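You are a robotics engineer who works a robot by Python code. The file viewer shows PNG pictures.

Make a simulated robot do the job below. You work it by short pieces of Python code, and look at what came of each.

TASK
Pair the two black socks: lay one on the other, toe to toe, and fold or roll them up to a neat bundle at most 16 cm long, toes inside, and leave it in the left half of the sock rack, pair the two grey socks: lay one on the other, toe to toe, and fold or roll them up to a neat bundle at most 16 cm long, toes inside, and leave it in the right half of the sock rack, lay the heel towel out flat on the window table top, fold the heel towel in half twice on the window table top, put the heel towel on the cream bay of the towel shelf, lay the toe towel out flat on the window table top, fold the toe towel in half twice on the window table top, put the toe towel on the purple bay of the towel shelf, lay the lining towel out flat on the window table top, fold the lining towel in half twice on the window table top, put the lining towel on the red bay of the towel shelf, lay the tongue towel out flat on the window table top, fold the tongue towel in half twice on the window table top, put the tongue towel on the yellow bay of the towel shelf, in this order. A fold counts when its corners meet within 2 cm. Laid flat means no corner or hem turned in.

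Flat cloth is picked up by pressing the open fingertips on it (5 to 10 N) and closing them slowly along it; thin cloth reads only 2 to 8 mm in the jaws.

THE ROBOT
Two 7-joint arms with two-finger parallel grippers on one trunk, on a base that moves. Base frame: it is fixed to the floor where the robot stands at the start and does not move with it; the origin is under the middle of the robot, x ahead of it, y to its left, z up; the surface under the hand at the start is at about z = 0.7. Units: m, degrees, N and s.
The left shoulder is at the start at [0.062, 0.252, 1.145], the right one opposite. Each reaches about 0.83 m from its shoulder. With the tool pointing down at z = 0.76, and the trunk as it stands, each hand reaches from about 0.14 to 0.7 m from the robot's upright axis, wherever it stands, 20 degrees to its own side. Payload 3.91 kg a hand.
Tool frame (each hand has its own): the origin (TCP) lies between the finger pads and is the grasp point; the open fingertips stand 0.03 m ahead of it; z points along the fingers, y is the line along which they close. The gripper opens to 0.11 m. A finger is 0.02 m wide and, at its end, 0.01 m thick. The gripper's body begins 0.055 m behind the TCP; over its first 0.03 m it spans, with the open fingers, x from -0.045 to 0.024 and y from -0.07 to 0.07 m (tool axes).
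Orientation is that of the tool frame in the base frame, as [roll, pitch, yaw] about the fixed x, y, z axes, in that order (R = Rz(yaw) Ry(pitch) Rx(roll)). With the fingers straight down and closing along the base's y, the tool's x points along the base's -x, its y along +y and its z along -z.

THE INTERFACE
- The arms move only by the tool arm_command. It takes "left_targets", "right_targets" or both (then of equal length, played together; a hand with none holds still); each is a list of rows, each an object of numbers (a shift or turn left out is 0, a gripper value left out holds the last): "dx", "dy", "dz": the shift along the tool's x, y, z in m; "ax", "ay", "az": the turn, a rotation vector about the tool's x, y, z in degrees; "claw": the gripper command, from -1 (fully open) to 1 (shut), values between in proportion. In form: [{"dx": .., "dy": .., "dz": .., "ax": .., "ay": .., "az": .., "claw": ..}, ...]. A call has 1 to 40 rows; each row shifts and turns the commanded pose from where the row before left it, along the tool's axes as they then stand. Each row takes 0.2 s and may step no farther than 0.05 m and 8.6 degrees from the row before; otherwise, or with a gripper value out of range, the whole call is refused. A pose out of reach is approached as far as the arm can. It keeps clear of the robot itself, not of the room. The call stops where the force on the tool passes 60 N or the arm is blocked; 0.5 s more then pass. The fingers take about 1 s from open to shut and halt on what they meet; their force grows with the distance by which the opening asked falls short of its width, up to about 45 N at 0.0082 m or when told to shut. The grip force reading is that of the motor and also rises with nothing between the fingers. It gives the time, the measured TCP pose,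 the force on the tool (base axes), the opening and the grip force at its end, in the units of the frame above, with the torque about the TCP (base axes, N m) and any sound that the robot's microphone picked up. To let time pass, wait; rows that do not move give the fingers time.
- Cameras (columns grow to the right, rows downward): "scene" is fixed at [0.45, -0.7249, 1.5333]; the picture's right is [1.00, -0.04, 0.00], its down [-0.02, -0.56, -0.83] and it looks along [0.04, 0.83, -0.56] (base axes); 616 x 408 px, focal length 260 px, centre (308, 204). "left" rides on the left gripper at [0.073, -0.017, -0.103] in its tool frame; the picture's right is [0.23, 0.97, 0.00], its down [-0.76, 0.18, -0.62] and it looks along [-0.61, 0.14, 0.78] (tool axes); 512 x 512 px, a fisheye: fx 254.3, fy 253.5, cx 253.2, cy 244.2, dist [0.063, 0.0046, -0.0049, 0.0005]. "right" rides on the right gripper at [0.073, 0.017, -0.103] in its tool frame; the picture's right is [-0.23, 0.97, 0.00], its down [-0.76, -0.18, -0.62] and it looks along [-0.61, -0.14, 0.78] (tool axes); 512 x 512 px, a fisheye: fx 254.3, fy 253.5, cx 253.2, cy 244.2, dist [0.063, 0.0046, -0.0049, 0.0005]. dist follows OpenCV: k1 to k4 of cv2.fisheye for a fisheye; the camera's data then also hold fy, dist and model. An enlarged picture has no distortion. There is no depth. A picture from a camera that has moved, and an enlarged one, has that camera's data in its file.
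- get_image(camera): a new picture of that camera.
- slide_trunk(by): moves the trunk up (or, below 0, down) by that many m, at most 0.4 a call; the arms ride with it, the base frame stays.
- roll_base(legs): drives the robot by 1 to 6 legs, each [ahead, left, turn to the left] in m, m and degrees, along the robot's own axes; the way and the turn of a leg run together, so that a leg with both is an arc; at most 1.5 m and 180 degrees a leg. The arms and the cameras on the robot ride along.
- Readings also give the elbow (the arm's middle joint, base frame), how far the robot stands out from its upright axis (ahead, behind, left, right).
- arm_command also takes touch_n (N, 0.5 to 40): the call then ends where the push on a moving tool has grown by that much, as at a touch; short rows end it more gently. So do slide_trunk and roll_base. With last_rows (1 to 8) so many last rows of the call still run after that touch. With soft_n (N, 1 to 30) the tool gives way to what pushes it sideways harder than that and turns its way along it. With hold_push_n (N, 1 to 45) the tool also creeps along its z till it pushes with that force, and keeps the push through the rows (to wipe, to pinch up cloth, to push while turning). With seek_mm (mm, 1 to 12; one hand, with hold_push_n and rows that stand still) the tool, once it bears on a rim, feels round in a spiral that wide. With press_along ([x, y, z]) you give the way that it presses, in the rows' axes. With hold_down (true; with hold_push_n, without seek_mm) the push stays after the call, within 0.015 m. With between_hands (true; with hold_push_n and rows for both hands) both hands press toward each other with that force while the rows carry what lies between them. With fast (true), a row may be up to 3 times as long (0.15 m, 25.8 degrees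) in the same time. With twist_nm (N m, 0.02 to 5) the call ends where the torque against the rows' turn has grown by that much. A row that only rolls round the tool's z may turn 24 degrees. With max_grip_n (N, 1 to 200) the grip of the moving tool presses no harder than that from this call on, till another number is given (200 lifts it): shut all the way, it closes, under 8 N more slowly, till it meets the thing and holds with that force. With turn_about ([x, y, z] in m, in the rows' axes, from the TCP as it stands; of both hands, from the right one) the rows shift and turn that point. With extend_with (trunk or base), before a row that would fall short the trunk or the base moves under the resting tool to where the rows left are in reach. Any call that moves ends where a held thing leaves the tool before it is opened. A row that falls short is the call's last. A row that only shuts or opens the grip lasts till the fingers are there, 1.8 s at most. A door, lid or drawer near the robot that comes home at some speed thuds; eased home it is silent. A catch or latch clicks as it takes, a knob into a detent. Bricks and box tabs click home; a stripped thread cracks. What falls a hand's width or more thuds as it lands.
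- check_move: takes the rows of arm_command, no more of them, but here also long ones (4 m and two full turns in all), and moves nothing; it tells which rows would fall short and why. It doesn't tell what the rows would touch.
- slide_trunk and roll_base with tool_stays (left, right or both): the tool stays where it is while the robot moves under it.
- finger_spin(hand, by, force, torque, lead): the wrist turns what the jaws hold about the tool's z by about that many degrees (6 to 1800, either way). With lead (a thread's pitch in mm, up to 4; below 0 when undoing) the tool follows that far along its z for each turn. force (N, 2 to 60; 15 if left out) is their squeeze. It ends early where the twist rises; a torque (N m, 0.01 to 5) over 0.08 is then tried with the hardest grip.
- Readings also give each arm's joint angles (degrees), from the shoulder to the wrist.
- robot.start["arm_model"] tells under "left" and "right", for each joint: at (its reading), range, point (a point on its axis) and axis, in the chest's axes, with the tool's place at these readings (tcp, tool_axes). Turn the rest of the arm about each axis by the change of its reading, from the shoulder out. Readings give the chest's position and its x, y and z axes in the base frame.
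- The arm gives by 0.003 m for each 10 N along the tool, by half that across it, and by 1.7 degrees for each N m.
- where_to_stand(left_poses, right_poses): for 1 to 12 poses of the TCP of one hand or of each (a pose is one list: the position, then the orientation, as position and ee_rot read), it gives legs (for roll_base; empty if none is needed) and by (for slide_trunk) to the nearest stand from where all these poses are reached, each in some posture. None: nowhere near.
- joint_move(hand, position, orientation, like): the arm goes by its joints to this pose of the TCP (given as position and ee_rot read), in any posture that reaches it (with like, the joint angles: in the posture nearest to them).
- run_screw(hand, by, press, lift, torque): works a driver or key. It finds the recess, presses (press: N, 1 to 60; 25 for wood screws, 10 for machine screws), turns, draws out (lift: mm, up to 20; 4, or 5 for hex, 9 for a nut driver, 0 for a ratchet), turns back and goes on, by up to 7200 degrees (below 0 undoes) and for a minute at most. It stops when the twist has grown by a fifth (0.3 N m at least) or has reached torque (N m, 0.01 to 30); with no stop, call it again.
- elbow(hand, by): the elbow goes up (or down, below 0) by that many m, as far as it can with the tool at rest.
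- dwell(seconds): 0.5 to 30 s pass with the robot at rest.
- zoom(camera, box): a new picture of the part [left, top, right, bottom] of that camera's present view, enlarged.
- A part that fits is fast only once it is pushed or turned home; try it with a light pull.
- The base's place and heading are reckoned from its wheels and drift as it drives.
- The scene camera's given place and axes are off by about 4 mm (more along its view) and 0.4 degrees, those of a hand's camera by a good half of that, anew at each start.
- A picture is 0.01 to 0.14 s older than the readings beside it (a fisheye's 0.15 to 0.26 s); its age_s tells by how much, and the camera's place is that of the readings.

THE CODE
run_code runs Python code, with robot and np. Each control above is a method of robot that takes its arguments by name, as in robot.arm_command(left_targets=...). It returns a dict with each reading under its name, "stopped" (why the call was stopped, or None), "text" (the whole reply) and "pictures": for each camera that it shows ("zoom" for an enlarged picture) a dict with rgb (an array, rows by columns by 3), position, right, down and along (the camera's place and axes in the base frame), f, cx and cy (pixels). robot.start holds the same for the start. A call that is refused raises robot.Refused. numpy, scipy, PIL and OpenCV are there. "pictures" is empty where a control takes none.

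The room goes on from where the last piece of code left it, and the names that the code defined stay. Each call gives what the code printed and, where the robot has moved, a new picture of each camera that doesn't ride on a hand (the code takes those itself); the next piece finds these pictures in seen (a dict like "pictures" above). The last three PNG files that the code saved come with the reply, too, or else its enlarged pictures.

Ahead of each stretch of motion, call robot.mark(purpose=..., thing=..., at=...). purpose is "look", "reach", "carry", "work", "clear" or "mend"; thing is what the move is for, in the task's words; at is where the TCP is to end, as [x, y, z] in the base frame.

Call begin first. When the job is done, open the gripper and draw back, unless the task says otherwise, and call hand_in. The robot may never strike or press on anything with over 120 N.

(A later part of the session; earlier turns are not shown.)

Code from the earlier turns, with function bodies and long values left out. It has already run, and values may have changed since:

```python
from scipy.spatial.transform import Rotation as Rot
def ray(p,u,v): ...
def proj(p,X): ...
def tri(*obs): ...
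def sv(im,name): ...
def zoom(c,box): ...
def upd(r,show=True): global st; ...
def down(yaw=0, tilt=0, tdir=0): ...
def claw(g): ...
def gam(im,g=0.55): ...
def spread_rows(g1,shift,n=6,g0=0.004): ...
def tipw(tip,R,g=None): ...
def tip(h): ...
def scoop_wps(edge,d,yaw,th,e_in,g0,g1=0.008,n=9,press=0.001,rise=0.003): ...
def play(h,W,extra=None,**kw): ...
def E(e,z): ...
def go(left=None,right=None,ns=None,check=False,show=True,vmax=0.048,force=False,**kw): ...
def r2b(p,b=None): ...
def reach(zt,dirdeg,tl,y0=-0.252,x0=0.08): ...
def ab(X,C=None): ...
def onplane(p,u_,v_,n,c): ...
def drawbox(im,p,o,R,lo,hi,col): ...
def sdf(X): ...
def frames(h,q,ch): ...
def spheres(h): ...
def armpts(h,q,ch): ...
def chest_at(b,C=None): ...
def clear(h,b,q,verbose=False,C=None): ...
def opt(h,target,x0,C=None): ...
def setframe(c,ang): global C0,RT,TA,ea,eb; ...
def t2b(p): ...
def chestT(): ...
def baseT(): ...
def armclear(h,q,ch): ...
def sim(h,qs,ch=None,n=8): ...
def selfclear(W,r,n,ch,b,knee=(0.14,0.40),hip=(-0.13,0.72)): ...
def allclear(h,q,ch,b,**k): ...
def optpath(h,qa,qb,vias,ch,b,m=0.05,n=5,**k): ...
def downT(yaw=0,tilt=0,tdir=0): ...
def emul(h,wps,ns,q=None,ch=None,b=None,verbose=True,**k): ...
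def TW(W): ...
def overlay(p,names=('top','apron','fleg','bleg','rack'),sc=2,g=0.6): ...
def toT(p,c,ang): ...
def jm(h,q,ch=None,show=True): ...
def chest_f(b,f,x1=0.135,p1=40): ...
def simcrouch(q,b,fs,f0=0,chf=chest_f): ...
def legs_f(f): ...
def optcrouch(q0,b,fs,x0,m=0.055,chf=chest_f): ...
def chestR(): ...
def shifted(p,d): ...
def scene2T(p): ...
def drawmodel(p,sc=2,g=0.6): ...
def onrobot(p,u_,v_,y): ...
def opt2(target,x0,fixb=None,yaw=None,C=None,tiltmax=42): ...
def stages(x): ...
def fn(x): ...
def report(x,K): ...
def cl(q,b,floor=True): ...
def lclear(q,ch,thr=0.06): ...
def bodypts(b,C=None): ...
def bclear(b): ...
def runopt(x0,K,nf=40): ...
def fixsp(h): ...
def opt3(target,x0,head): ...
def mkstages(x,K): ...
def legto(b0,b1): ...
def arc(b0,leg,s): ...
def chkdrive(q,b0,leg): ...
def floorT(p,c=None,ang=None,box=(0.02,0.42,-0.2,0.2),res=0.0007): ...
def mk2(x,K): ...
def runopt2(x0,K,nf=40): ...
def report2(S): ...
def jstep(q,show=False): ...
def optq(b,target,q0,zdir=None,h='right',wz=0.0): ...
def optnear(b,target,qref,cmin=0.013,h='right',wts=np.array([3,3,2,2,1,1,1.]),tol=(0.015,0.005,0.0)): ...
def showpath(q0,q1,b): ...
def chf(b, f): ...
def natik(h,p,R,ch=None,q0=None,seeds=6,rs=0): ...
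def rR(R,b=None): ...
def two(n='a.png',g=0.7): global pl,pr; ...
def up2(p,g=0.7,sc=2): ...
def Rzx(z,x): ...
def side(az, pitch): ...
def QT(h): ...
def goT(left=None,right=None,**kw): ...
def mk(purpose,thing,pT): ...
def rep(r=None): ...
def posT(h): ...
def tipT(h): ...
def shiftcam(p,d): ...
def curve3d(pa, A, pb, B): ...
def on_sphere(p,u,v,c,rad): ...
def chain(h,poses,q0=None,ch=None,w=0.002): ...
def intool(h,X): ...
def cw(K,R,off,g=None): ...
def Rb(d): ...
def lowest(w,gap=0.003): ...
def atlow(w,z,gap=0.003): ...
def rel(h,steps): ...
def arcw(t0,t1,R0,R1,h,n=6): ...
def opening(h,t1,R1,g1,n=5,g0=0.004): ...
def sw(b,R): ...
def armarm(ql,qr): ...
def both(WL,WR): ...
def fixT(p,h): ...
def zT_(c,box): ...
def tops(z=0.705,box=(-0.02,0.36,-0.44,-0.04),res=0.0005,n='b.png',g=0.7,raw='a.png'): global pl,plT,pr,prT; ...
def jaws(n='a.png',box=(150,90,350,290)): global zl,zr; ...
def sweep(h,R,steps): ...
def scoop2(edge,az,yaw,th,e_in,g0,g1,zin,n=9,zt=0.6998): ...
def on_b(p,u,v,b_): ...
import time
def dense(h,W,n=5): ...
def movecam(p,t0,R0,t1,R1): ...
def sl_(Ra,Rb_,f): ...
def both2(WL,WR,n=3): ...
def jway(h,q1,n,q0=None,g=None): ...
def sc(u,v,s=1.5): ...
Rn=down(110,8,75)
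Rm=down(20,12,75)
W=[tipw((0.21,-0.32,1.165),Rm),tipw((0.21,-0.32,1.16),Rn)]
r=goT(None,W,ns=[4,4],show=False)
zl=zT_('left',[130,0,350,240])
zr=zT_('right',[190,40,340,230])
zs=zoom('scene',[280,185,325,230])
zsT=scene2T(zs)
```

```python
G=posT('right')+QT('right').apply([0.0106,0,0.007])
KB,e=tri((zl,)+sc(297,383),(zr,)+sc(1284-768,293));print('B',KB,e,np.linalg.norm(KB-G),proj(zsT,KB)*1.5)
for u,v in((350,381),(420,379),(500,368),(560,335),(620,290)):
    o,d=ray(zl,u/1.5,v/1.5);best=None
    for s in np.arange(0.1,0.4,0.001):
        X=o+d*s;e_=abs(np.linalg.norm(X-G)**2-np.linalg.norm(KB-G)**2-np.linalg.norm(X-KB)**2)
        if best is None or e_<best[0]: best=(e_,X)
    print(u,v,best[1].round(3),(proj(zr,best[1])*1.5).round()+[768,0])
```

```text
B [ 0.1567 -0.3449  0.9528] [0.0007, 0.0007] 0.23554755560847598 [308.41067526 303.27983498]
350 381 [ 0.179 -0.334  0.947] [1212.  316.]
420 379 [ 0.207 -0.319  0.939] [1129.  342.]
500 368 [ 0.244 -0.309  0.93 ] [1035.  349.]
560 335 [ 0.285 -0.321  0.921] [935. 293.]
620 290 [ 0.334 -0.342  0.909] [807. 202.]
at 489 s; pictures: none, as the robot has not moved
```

```python
Rz=lambda a: Rot.from_euler('z',a,degrees=True)
tR=tipT('right');Rn=Rz(-85)*QT('right');tn=np.array([0.215,-0.31,1.165])
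Kp=tn+Rz(-85).apply(KB-tR);print(Kp)
Rl=side(-42,22)
WL=[cw(Kp,Rl,np.array([0.013,0,0.085]),0.035)];WR=[tipw(tn,Rn)]
both2(WL,WR,2);goT(WL,WR,ns=[8],check=True)
chain('left',[cw(Kp,Rl,np.array([0.013,0,0.007]))])
```

```text
[ 0.18492786 -0.26131199  0.95773489]
0.0 0.0 (0.299, 'finger', 'finger') [  10   29  -23  129  151  -18 -129] (0.096, 'cam/top') [146  20 -84  89 112 -99   5] (0.134, 'finger/shelf')
0.0 0.0 (0.275, 'finger', 'finger') [  10   18  -28  128  145  -10 -135] (0.101, 'fore/top') [151  16 -91  86 115 -99  45] (0.142, 'finger/shelf')
[11] every row is in reach
left [ 0.176 -0.254  0.967] 0.001 [ 31.  20. -41. 123.  97.   8. -82.] (0.085, 'fore/top')
at 489 s; pictures: scene
```

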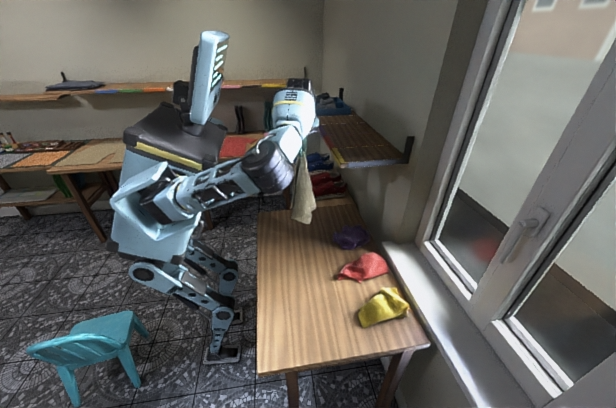

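```python
Rn=Rz(-95)*QT('right');Kp=tn+Rz(-95).apply(KB-tR);Rl=side(-54,20)
WL=[cw(Kp,Rl,np.array([0.013,0,0.09]),0.035)];WR=[tipw(tn,Rn)]
mk('mend','heel towel',WL[-1][0])
r=goT(WL,WR,ns=[8],show=False);rep(r)
time.sleep(2)
zl=zT_('left',[140,50,360,270]);zr=zT_('right',[170,40,360,230]);sv(np.hstack([up2(zl,0.55,sc=1.5),up2(zr,sc=1.5)]),'a.png')
print(Kp,proj(zl,Kp)*1.5,proj(zr,Kp)*1.5+[768,0])
```

```text
t 492.1 stop None
  left tip [ 0.156 -0.207  0.948] gap 0.0355 F [-0.1, 0.1, -0.5] q [17.9, 27.4, -24.9, 124.8, 137.6, -18.7, -111.8] (0.093, 'fore/top')
  right tip [ 0.217 -0.309  1.165] gap 0.0027 F [-0.6, -0.7, -0.5] q [152.1, 15.4, -92.6, 85.2, 115.3, -99.2, 54.5] (0.143, 'finger/shelf')
[ 0.19383931 -0.2568297   0.95773489] [408.85074358 420.38391311] [1266.87196828  312.51285802]
at 495 s; pictures: scene, a.png
```

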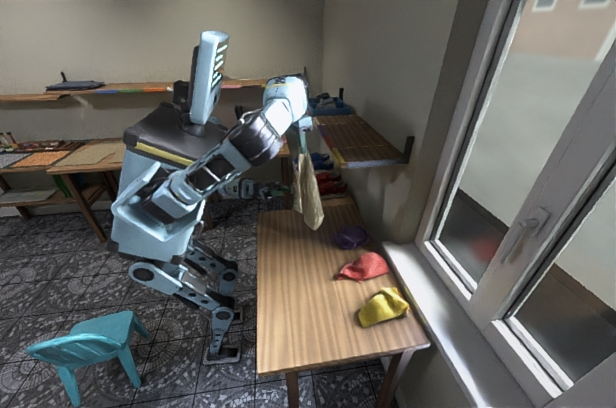

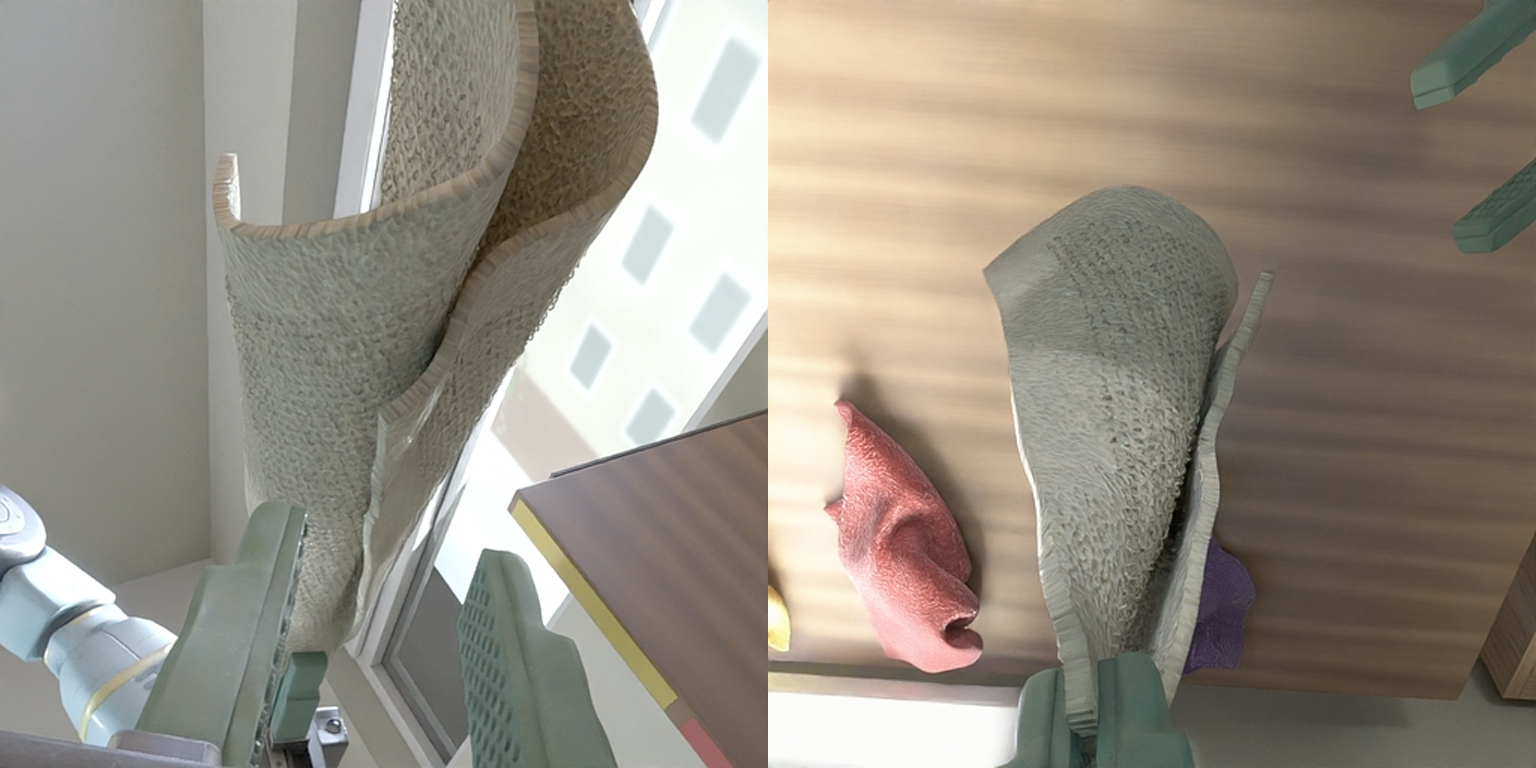

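```python
time.sleep(2)
zl=zT_('left',[140,50,360,270]);zr=zT_('right',[170,40,360,230]);sv(np.hstack([up2(zl,0.55,sc=1.5),up2(zr,sc=1.5)]),'a.png')
KB,e=tri((zl,)+sc(385,412),(zr,)+sc(1267-768,272));print('B',KB,e,intool('left',KB))
```

```text
B [ 0.1837 -0.2572  0.952 ] [0.0013, 0.0013] [ 0.016  -0.0062  0.0847]
at 497 s; pictures: a.png
```

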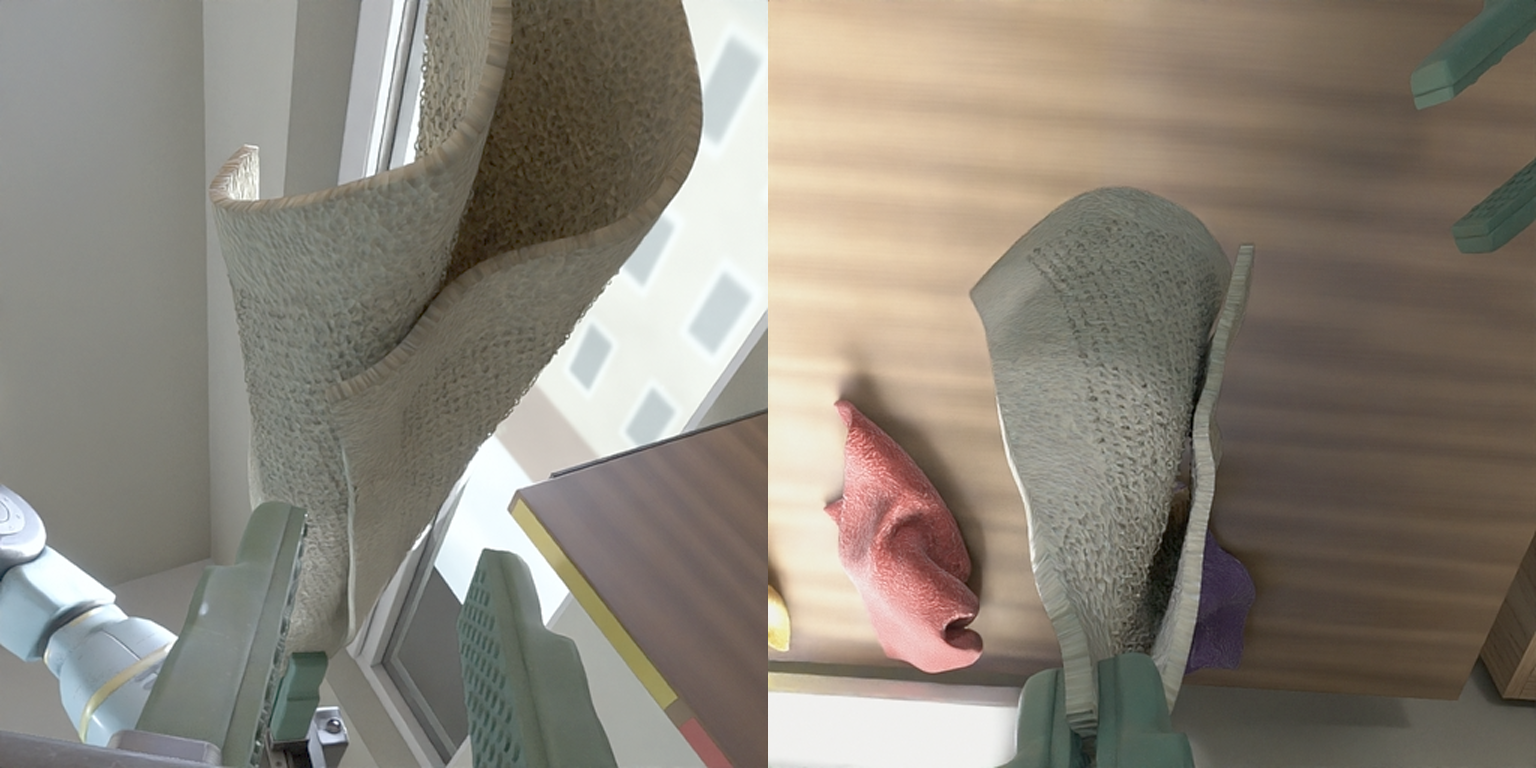

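```python
time.sleep(2.5)
zl=zT_('left',[140,50,360,270]);zr=zT_('right',[170,40,360,230]);sv(np.hstack([up2(zl,0.55,sc=1.5),up2(zr,sc=1.5)]),'a.png')
```

```text
at 497 s; pictures: a.png
```

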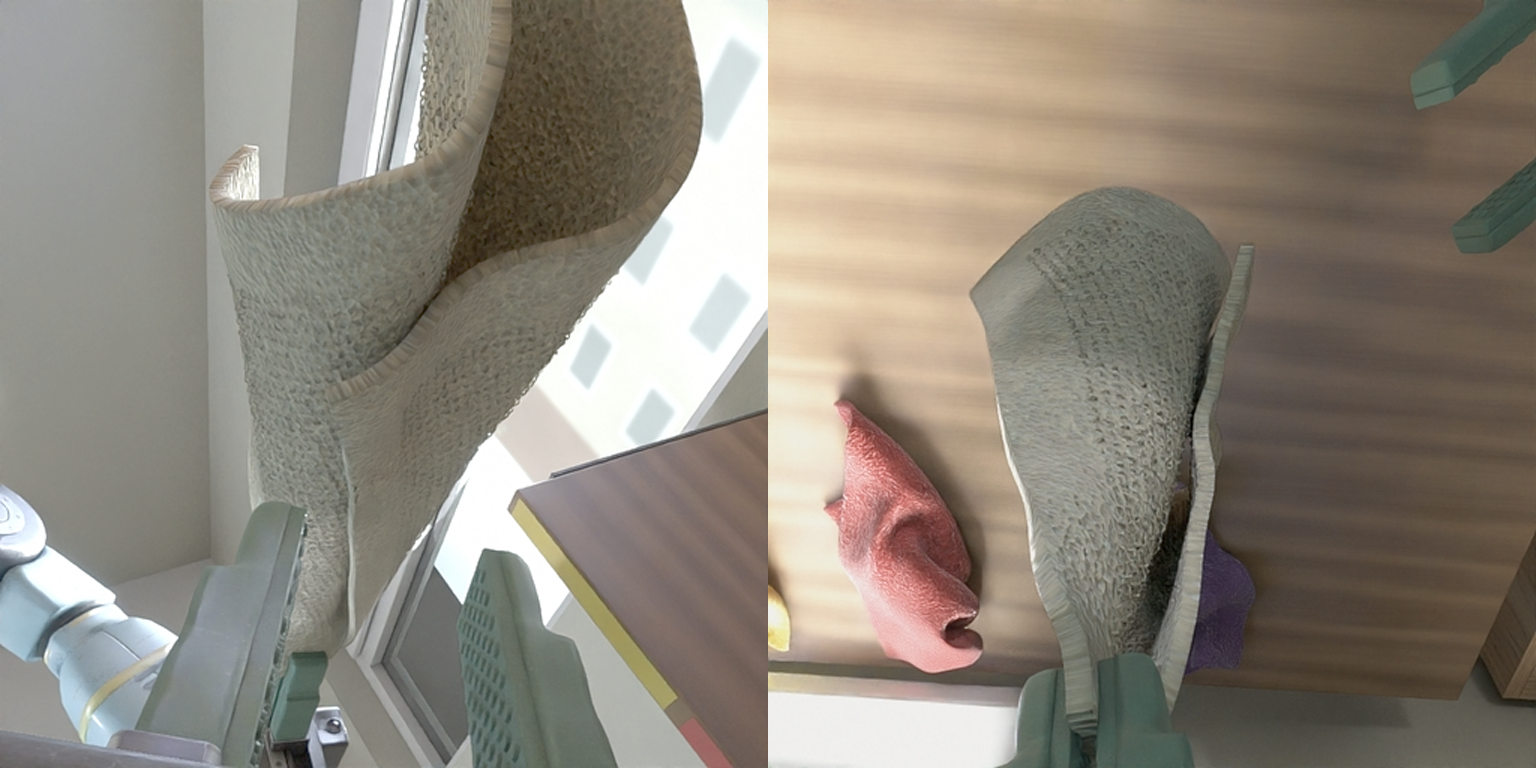

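```python
KB,e=tri((zl,)+sc(337,392),(zr,)+sc(1246-768,245));print('B',KB,e,intool('left',KB))
Rl=side(-44,20)
WL=[cw(KB,Rl,np.array([0.012,-0.003,0.045]),0.028),cw(KB,Rl,np.array([0.012,-0.004,0.008]))]
both2(WL,None,1)
mk('mend','heel towel',WL[-1][0])
r=goT(WL,None,ns=[2,3],show=False);rep(r)
zl=zT_('left',[150,90,350,290]);zr=zT_('right',[220,60,340,180]);sv(np.hstack([up2(zl,0.55,sc=1.5),up2(zr,sc=1.5)]),'a.png')
```

```text
B [ 0.1754 -0.2668  0.9522] [0.0003, 0.0003] [ 0.0169 -0.0185  0.0875]
0.0 0 (0.253, 'finger', 'finger') [  20   19  -34  127  131   -2 -118] (0.099, 'fore/top') [152  15 -93  85 115 -99  54] (0.143, 'finger/shelf')
0.0 0 (0.231, 'finger', 'finger') [  28   18  -39  124  132    4 -118] (0.087, 'fore/top') [152  15 -93  85 115 -99  54] (0.143, 'finger/shelf')
t 498.7 stop None
  left tip [ 0.193 -0.275  0.97 ] gap 0.0283 F [0.2, -0.5, -0.3] q [28.7, 19.3, -39.4, 123.5, 128.0, 3.9, -112.8] (0.087, 'fore/top')
  right tip [ 0.216 -0.308  1.165] gap 0.0027 F [0.3, 0.2, -0.8] q [152.1, 15.3, -92.6, 85.2, 115.3, -99.2, 54.4] (0.143, 'finger/shelf')
at 499 s; pictures: scene, a.png
```

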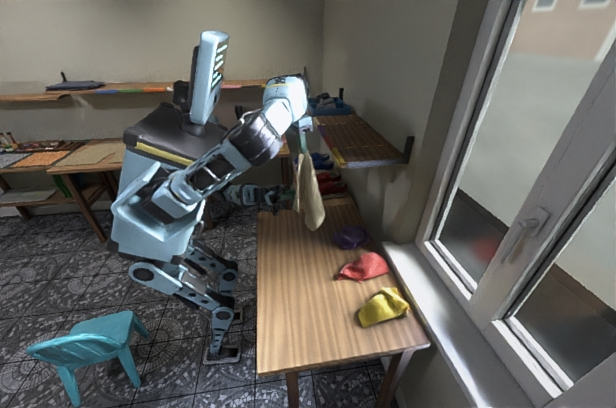

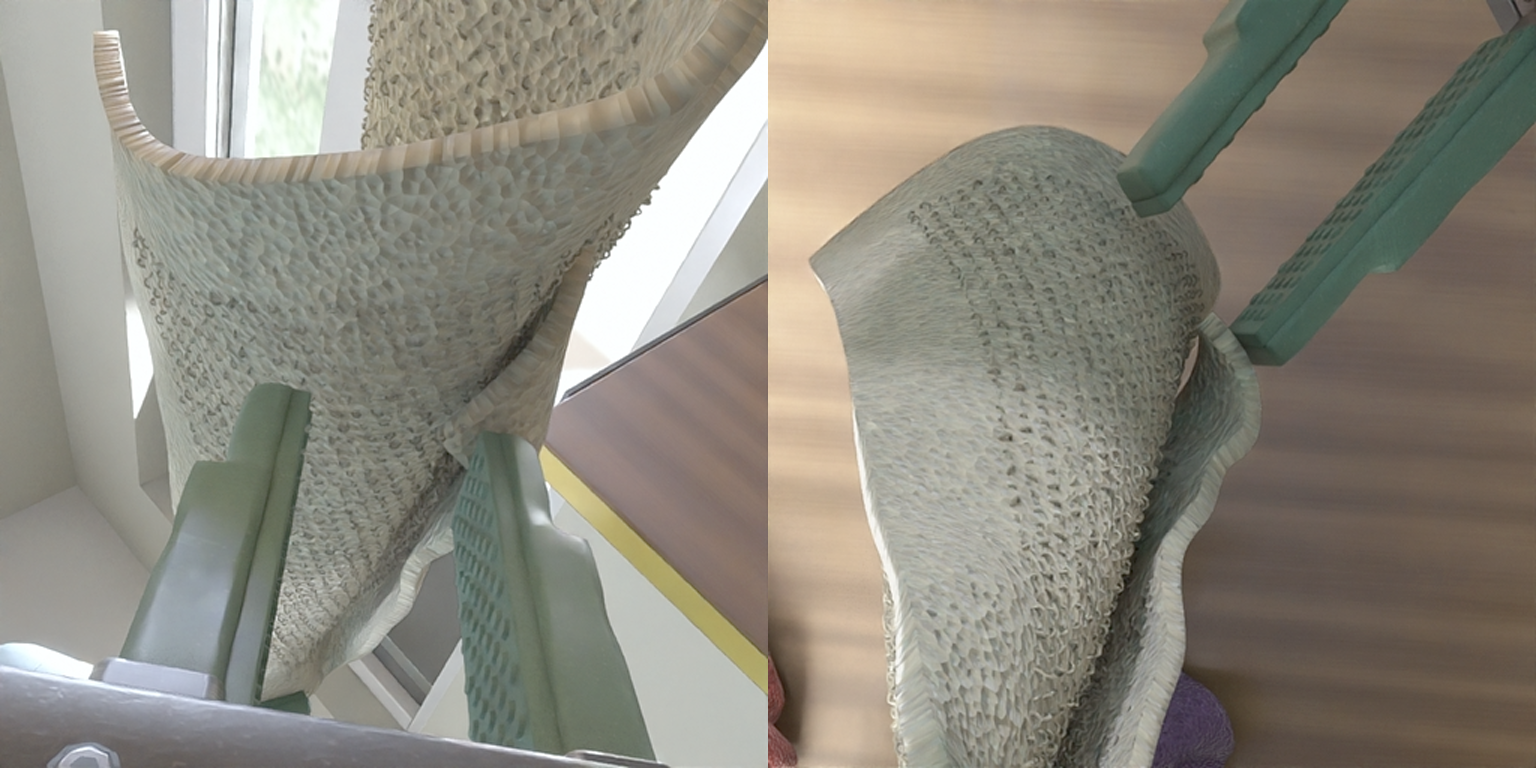

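```python
Rl=QT('left');p1=posT('left')+Rl.apply([0,0.014,-0.042])
mk('mend','heel towel',p1)
r=goT([(p1,Rl,0.034)],None,ns=[4],show=False);rep(r)
r=upd(robot.dwell(seconds=2.0),False)
zl=zT_('left',[150,90,350,290]);zr=zT_('right',[220,60,340,180]);sv(np.hstack([up2(zl,0.55,sc=1.5),up2(zr,sc=1.5)]),'a.png')
```

```text
t 501.1 stop None
  left tip [ 0.171 -0.238  0.956] gap 0.0344 F [0.0, -0.5, -0.6] q [19.4, 20.6, -31.2, 126.5, 126.4, -4.1, -111.6] (0.097, 'fore/top')
  right tip [ 0.216 -0.308  1.165] gap 0.0027 F [-0.1, 0.2, -0.4] q [152.1, 15.4, -92.6, 85.2, 115.3, -99.2, 54.4] (0.144, 'finger/shelf')
at 504 s; pictures: scene, a.png
```

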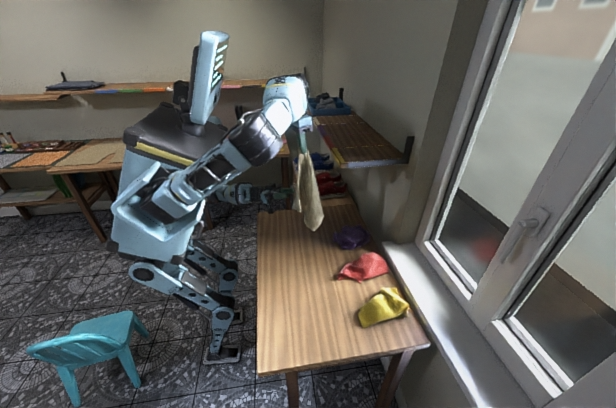

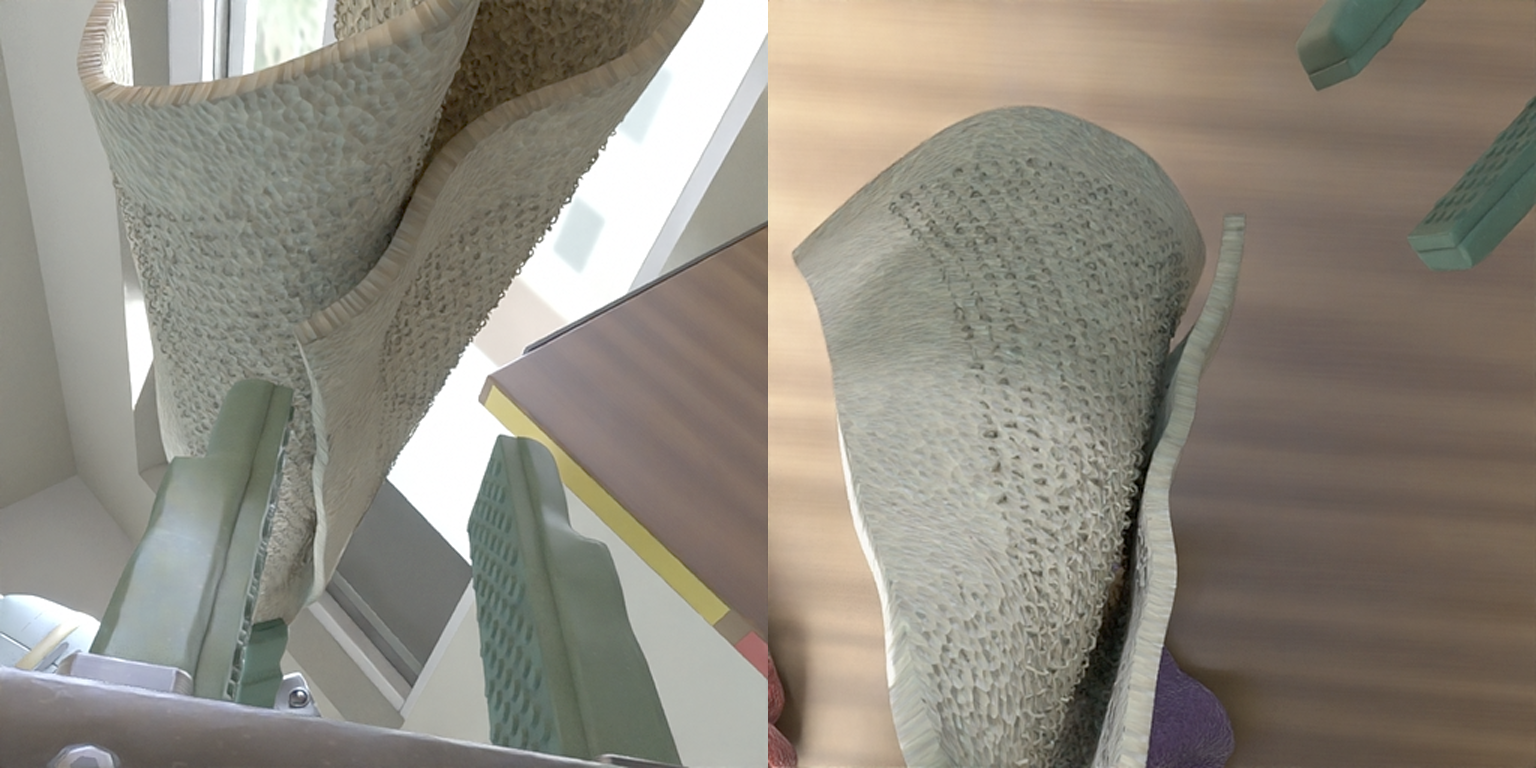

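```python
KB,e=tri((zl,)+sc(300,331),(zr,)+sc(1234-768,216));print('B',KB,e,intool('left',KB))
K2,e=tri((zl,)+sc(320,430),(zr,)+sc(1205-768,335));print('hem',K2,e,intool('left',K2))
kt=intool('left',KB)
Rl=QT('left');d=kt-np.array([0.012,-0.010,0.008]);print(d)
p1=posT('left')+Rl.apply(d)
mk('mend','heel towel',p1)
r=goT([(posT('left')+Rl.apply([d[0],d[1],d[2]*0.35]),Rl,0.04),(p1,Rl)],None,ns=[2,3],show=False);rep(r)
zl=zT_('left',[150,90,350,290]);zr=zT_('right',[220,60,340,180]);sv(np.hstack([up2(zl,0.55,sc=1.5),up2(zr,sc=1.5)]),'a.png')
```

```text
B [ 0.1784 -0.2673  0.9558] [0.003, 0.003] [ 0.0089 -0.0156  0.0541]
hem [ 0.1927 -0.2732  0.9969] [0.0011, 0.0011] [-0.0249 -0.0096  0.0815]
[-0.0031 -0.0056  0.0461]
t 505.6 stop None
  left tip [ 0.2   -0.272  0.975] gap 0.0401 F [0.3, -0.2, 0.2] q [30.2, 19.9, -39.1, 123.1, 132.2, 4.2, -115.4] (0.086, 'fore/top')
  right tip [ 0.217 -0.308  1.165] gap 0.0027 F [-0.6, 0.6, 0.6] q [152.1, 15.4, -92.6, 85.2, 115.3, -99.1, 54.4] (0.144, 'finger/shelf')
at 506 s; pictures: scene, a.png
```

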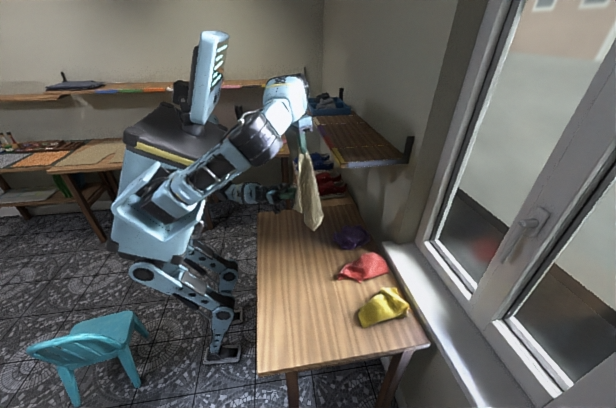

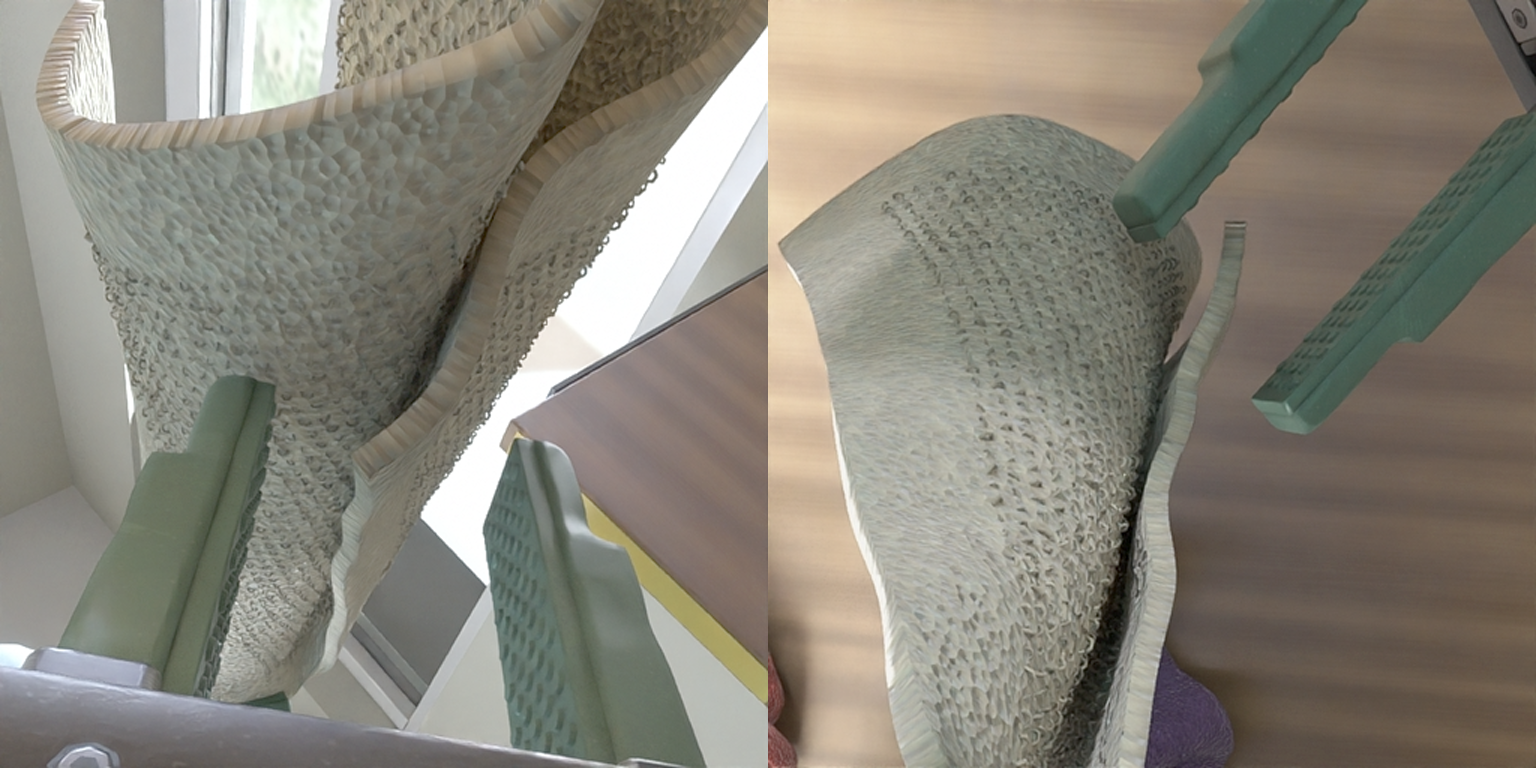

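```python
KB,e=tri((zl,)+sc(363,463),(zr,)+sc(1235-768,225));print('B',KB,e,intool('left',KB))
```

```text
B [ 0.182  -0.2637  0.9572] [0.001, 0.001] [ 0.0105 -0.007   0.0066]
at 506 s; pictures: none, as the robot has not moved
```

```python
r=upd(robot.arm_command(left_targets=[dict(dx=-0.001,dz=0.001,claw=claw(0.02)),dict(dx=-0.001,dz=0.001,claw=claw(0.008)),dict(claw=1.0)]),False);rep(r)
zl=zT_('left',[150,90,350,290]);zr=zT_('right',[220,60,340,180]);sv(np.hstack([up2(zl,0.55,sc=1.5),up2(zr,sc=1.5)]),'a.png')
offL=np.array([0.012,0,0.005]);offR=np.array([0.0106,0,0.007])
def cpos(h): return posT(h)+QT(h).apply(offL if h=='left' else offR)
def stretchW(cL1,cR1,RL1,RR1,n=4,dmid=0.2,RLm=None,RRm=None):
    cL0,cR0=cpos('left'),cpos('right');m0,m1=(cL0+cR0)/2,(np.array(cL1)+cR1)/2;v0,v1=cL0-cR0,np.array(cL1)-cR1
    ax=np.cross(v0,v1);an=np.arctan2(np.linalg.norm(ax),v0@v1);ax/=np.linalg.norm(ax);WL=[];WR=[]
    def rr(R0,Rm,R1,f): return sl_(R0,R1,f) if Rm is None else (sl_(R0,Rm,2*f) if f<=0.5 else sl_(Rm,R1,2*f-1))
    for i in range(1,n+1):
        f=i/n;L=np.linalg.norm(v1) if i==n else dmid;v=Rot.from_rotvec(ax*an*f).apply(v0/np.linalg.norm(v0))*L;m=m0+(m1-m0)*f
        WL.append(cw(m+v/2,rr(QT('left'),RLm,RL1,f),offL));WR.append(cw(m-v/2,rr(QT('right'),RRm,RR1,f),offR))
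    return WL,WR
RLf=lambda l: Rb(l)*down(-90,20,-90);RRf=lambda l: Rb(l)*down(90,20,90)
bc=-0.258
WL,WR=stretchW((0.27,bc+0.11,1.0),(0.27,bc-0.11,1.0),RLf(28),RRf(28),RLm=side(-66,-18))
both2(WL,WR,1);goT(WL,WR,ns=[3,3,3,3],check=True)
```

```text
t 512.3 stop None
  left tip [ 0.2   -0.273  0.977] gap 0.0034 F [0.0, -0.7, 0.6] q [30.9, 20.2, -39.6, 123.2, 132.2, 4.8, -115.0] (0.085, 'fore/top')
  right tip [ 0.216 -0.308  1.165] gap 0.0027 F [0.4, 0.3, 0.0] q [152.1, 15.4, -92.6, 85.2, 115.3, -99.1, 54.4] (0.144, 'finger/shelf')
0.0 0.0 (0.174, 'finger', 'finger') [  69   48  -67  128  164   18 -110] (0.147, 'body/shelf') [148  22 -93  97 105 -90  39] (0.106, 'finger/shelf')
0.0 0.0 (0.16, 'body', 'body') [ 125   53 -116  123  164    5  -79] (0.093, 'body/shelf') [143  29 -95 106  95 -81  23] (0.084, 'finger/shelf')
0.108 0.0 (0.14, 'body', 'body') [ 160   32 -147  120  164    2  -72] (0.063, 'body/shelf') [138  35 -97 112  85 -70   6] (0.064, 'body/shelf')
0.0 0.0 (0.162, 'body', 'body') [ 167   22 -147  117   94  -19   -9] (0.047, 'body/shelf') [ 131   40 -100  115   77  -57  -15] (0.057, 'body/shelf')
[3, 3, 4, 4] left hand would fall short: row 11, 12, 13, 14 (row 11: joint 3, 5 at its end (1 is at the shoulder); short by 0.007 m and 8.0 degrees; another posture of the arm reaches the last pose; with extend_with the robot looks for a place from which the rows are in reach)
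at 512 s; pictures: scene, a.png
```

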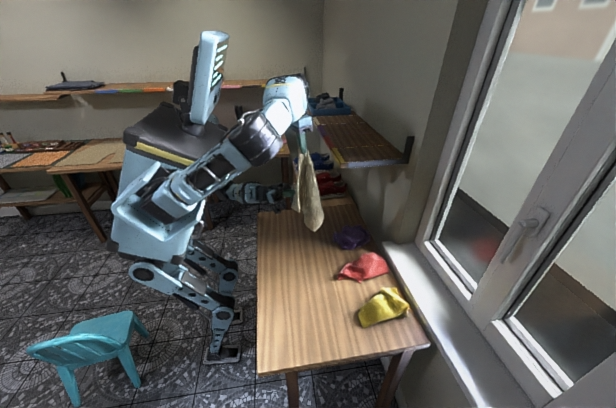

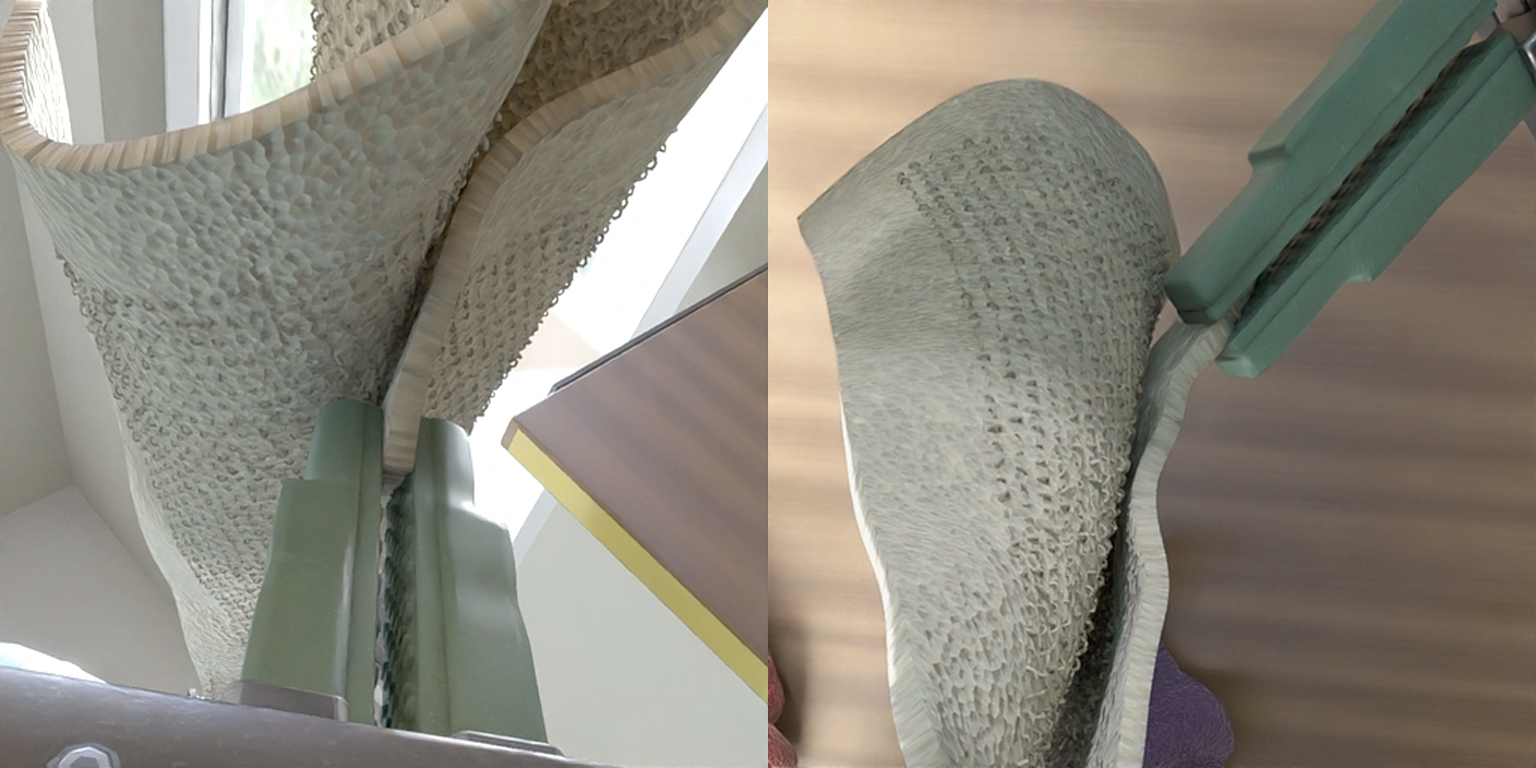

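```python
for RLm in (side(-85,0),side(-88,-10)):
    WL,WR=stretchW((0.265,bc+0.11,0.99),(0.265,bc-0.11,0.99),RLf(28),RRf(28),RLm=RLm)
    both2(WL,WR,1);goT(WL,WR,ns=[3,3,3,3],check=True)
```

```text
0.0 0.0 (0.179, 'finger', 'finger') [ 56  44 -52 120 145  -6 -96] (0.145, 'body/shelf') [148  22 -93  98 105 -90  40] (0.107, 'finger/shelf')
0.0 0.0 (0.175, 'finger', 'finger') [ 73  48 -58 107 146 -35 -83] (0.095, 'body/shelf') [143  29 -95 107  94 -81  24] (0.086, 'finger/shelf')
0.0 0.0 (0.163, 'body', 'body') [ 93  52 -67 116  93 -43 -35] (0.062, 'body/shelf') [137  35 -98 114  84 -70   7] (0.065, 'body/shelf')
0.0 0.0 (0.162, 'body', 'body') [109  43 -76 118  68 -73 -18] (0.053, 'body/shelf') [ 131   40 -102  116   75  -56  -14] (0.062, 'body/shelf')
[3, 3, 5, 5] every row is in reach
0.0 0.0 (0.177, 'finger', 'finger') [ 66  48 -62 122 148  -2 -95] (0.138, 'body/shelf') [148  22 -93  98 105 -90  40] (0.107, 'finger/shelf')
0.0 0.0 (0.173, 'finger', 'finger') [ 89  51 -73 107 145 -35 -77] (0.082, 'body/shelf') [143  29 -95 107  94 -81  24] (0.086, 'finger/shelf')
0.0 0.0 (0.157, 'body', 'body') [108  52 -84 115  97 -40 -34] (0.059, 'body/shelf') [137  35 -98 114  84 -70   7] (0.065, 'body/shelf')
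0.0 0.0 (0.162, 'body', 'body') [121  44 -90 118  72 -65 -15] (0.053, 'body/shelf') [ 131   40 -102  116   75  -56  -14] (0.062, 'body/shelf')
[4, 4, 4, 4] every row is in reach
at 512 s; pictures: scene
```

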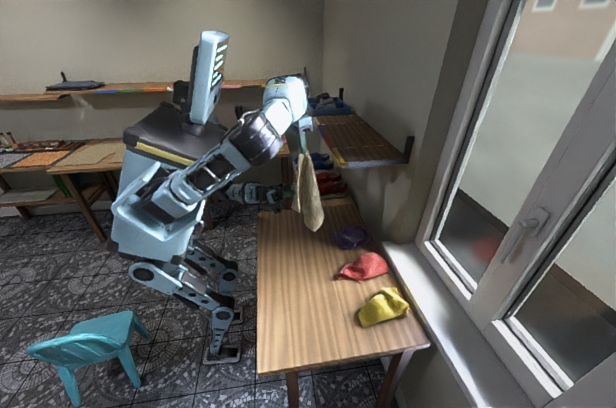

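```python
WL,WR=stretchW((0.265,bc+0.11,0.99),(0.265,bc-0.11,0.99),RLf(28),RRf(28),RLm=side(-85,0))
mk('work','heel towel',WL[-1][0])
r=goT(WL,WR,ns=[3,3,3,3],show=False);rep(r)
print(cpos('left'),cpos('right'))
two('a.png')
zs=zoom('scene',[270,150,370,260]);zsT=scene2T(zs); sv(up2(zs,0.7,1.5),'b.png')
```

```text
t 516.2 stop None
  left tip [ 0.273 -0.167  0.972] gap 0.0029 F [-0.4, -0.2, 0.2] q [120.1, 44.0, -89.1, 118.0, 71.6, -65.4, -15.2] (0.054, 'body/shelf')
  right tip [ 0.275 -0.353  0.974] gap 0.0027 F [-0.8, 1.0, -0.6] q [129.5, 40.9, -100.2, 116.2, 74.5, -57.3, -13.7] (0.062, 'body/shelf')
[ 0.26397711 -0.14701121  0.98872487] [ 0.26613367 -0.37037283  0.98967605]
at 518 s; pictures: scene, a.png, b.png
```

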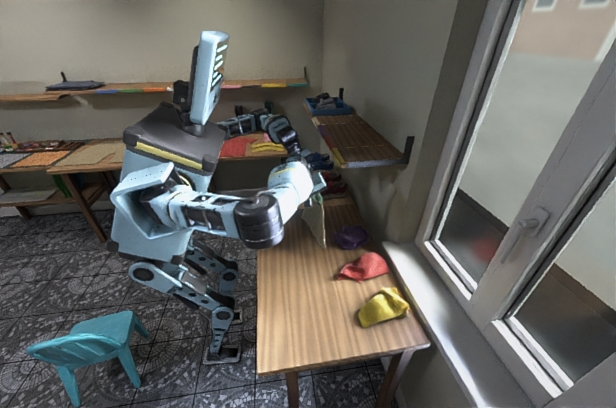

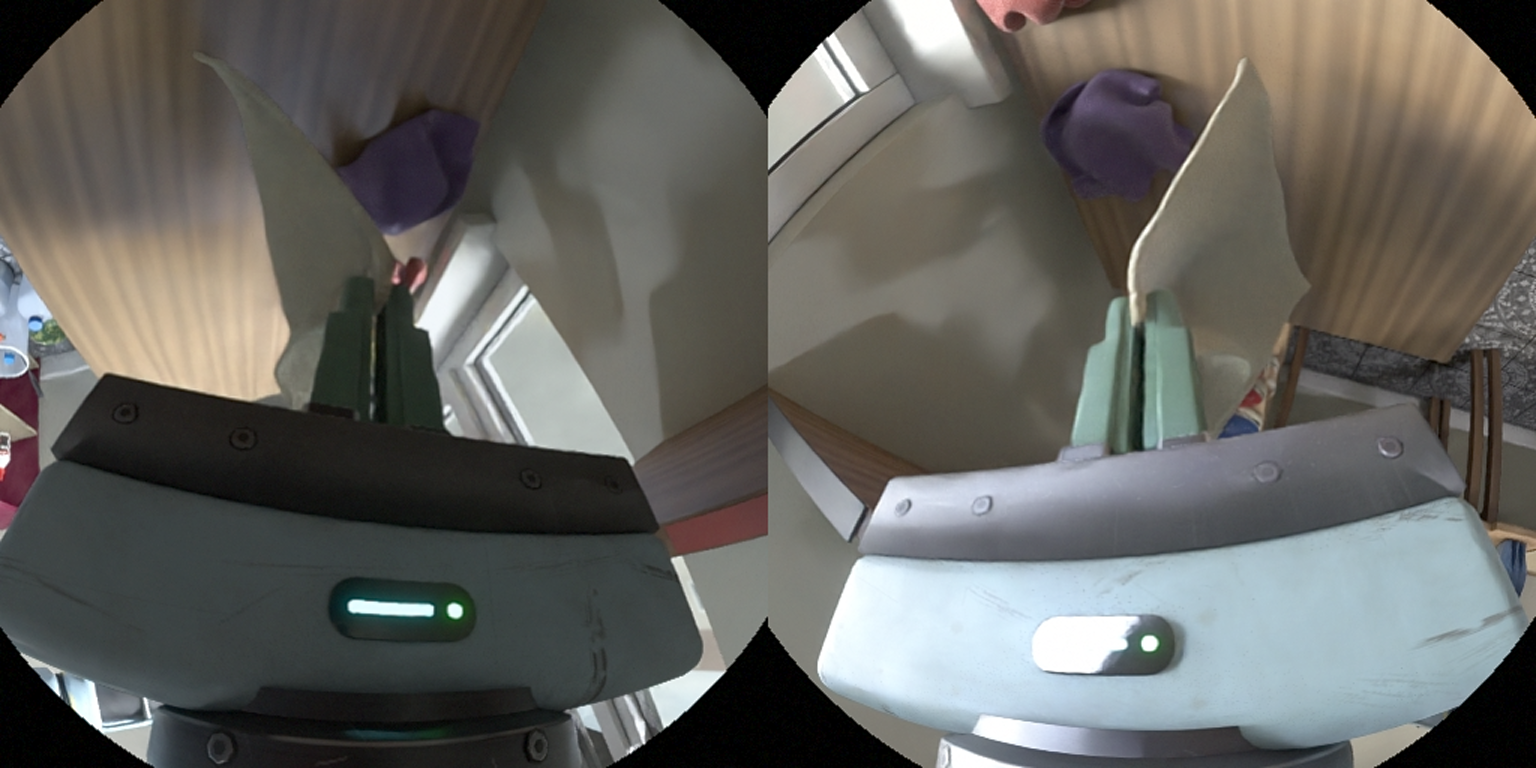

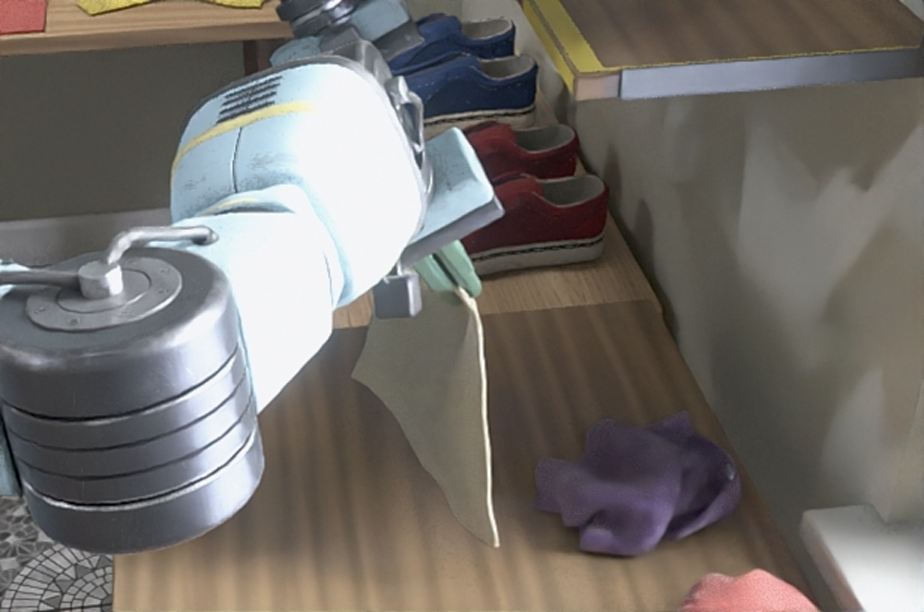

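```python
def layW(bc,sp,a_end=0.062,RLf=RLf,RRf=RRf,L=0.0):
    d=a_end-0.062
    prof=[(0.28+d+L,0.975+L,28),(0.268+d+L,0.95+L,28),(0.21+d+L*0.7,0.885+L*0.7,27),(0.135+d+L*0.3,0.80+L*0.3,24),(0.082+d,0.748,21),(a_end,0.73,20)]
    WL=[cw((a,bc+sp/2,z),RLf(l),offL) for a,z,l in prof];WR=[cw((a,bc-sp/2,z),RRf(l),offR) for a,z,l in prof]
    WL[-1]=atlow(WL[-1],0.705);WR[-1]=atlow(WR[-1],0.705)
    return WL,WR
WL,WR=layW(bc,0.222)
both2(WL,WR,1);goT(WL,WR,ns=[2,1,3,4,3,2],check=True)
```

```text
0.0 0.0 (0.164, 'body', 'body') [118  43 -90 115  70 -63 -17] (0.044, 'body/shelf') [ 128   40 -101  113   74  -56  -16] (0.05, 'body/shelf')
0.0 0.0 (0.164, 'body', 'body') [116  44 -91 117  66 -62 -14] (0.066, 'body/shelf') [ 125   40 -102  116   69  -55  -12] (0.069, 'body/shelf')
0.0 0.0 (0.164, 'body', 'body') [108  46 -95 127  52 -62  -4] (0.15, 'body/shelf') [ 117   43 -105  125   54  -56   -1] (0.151, 'body/shelf')
0.0 0.0 (0.164, 'body', 'body') [  95   46 -101  133   34  -63    5] (0.097, 'finger/top') [ 104   43 -109  132   35  -58    9] (0.099, 'finger/top')
0.0 0.0 (0.164, 'body', 'body') [  86   46 -104  134   24  -63    9] (0.047, 'finger/top') [  94   43 -113  133   24  -60   14] (0.048, 'finger/top')
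0.0 0.0 (0.164, 'body', 'body') [  83   46 -106  134   20  -63   11] (0.029, 'finger/top') [  91   42 -114  132   20  -60   16] (0.029, 'finger/top')
[2, 1, 3, 4, 3, 2] every row is in reach
at 518 s; pictures: scene
```

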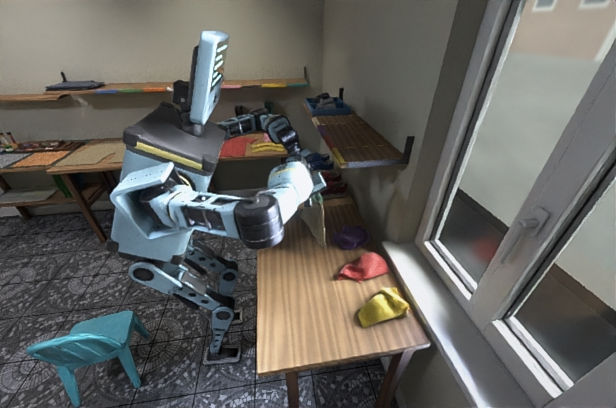

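```python
mk('work','heel towel',WL[-1][0])
r=goT(WL,WR,ns=[2,1,3,4,3,2],show=False);rep(r)
two('a.png')
zs=zoom('scene',[240,190,360,280]);zsT=scene2T(zs); sv(up2(zs,0.7,1.5),'b.png')
```

```text
t 521.9 stop None
  left tip [ 0.068 -0.167  0.715] gap 0.0029 F [0.2, -0.3, -0.2] q [84.2, 45.6, -107.5, 133.9, 19.5, -62.8, 12.2] (0.031, 'finger/top')
  right tip [ 0.066 -0.351  0.715] gap 0.0025 F [1.0, -0.4, 2.2] q [93.3, 41.3, -116.5, 133.1, 20.3, -60.4, 17.8] (0.032, 'finger/top')
at 522 s; pictures: scene, a.png, b.png
```

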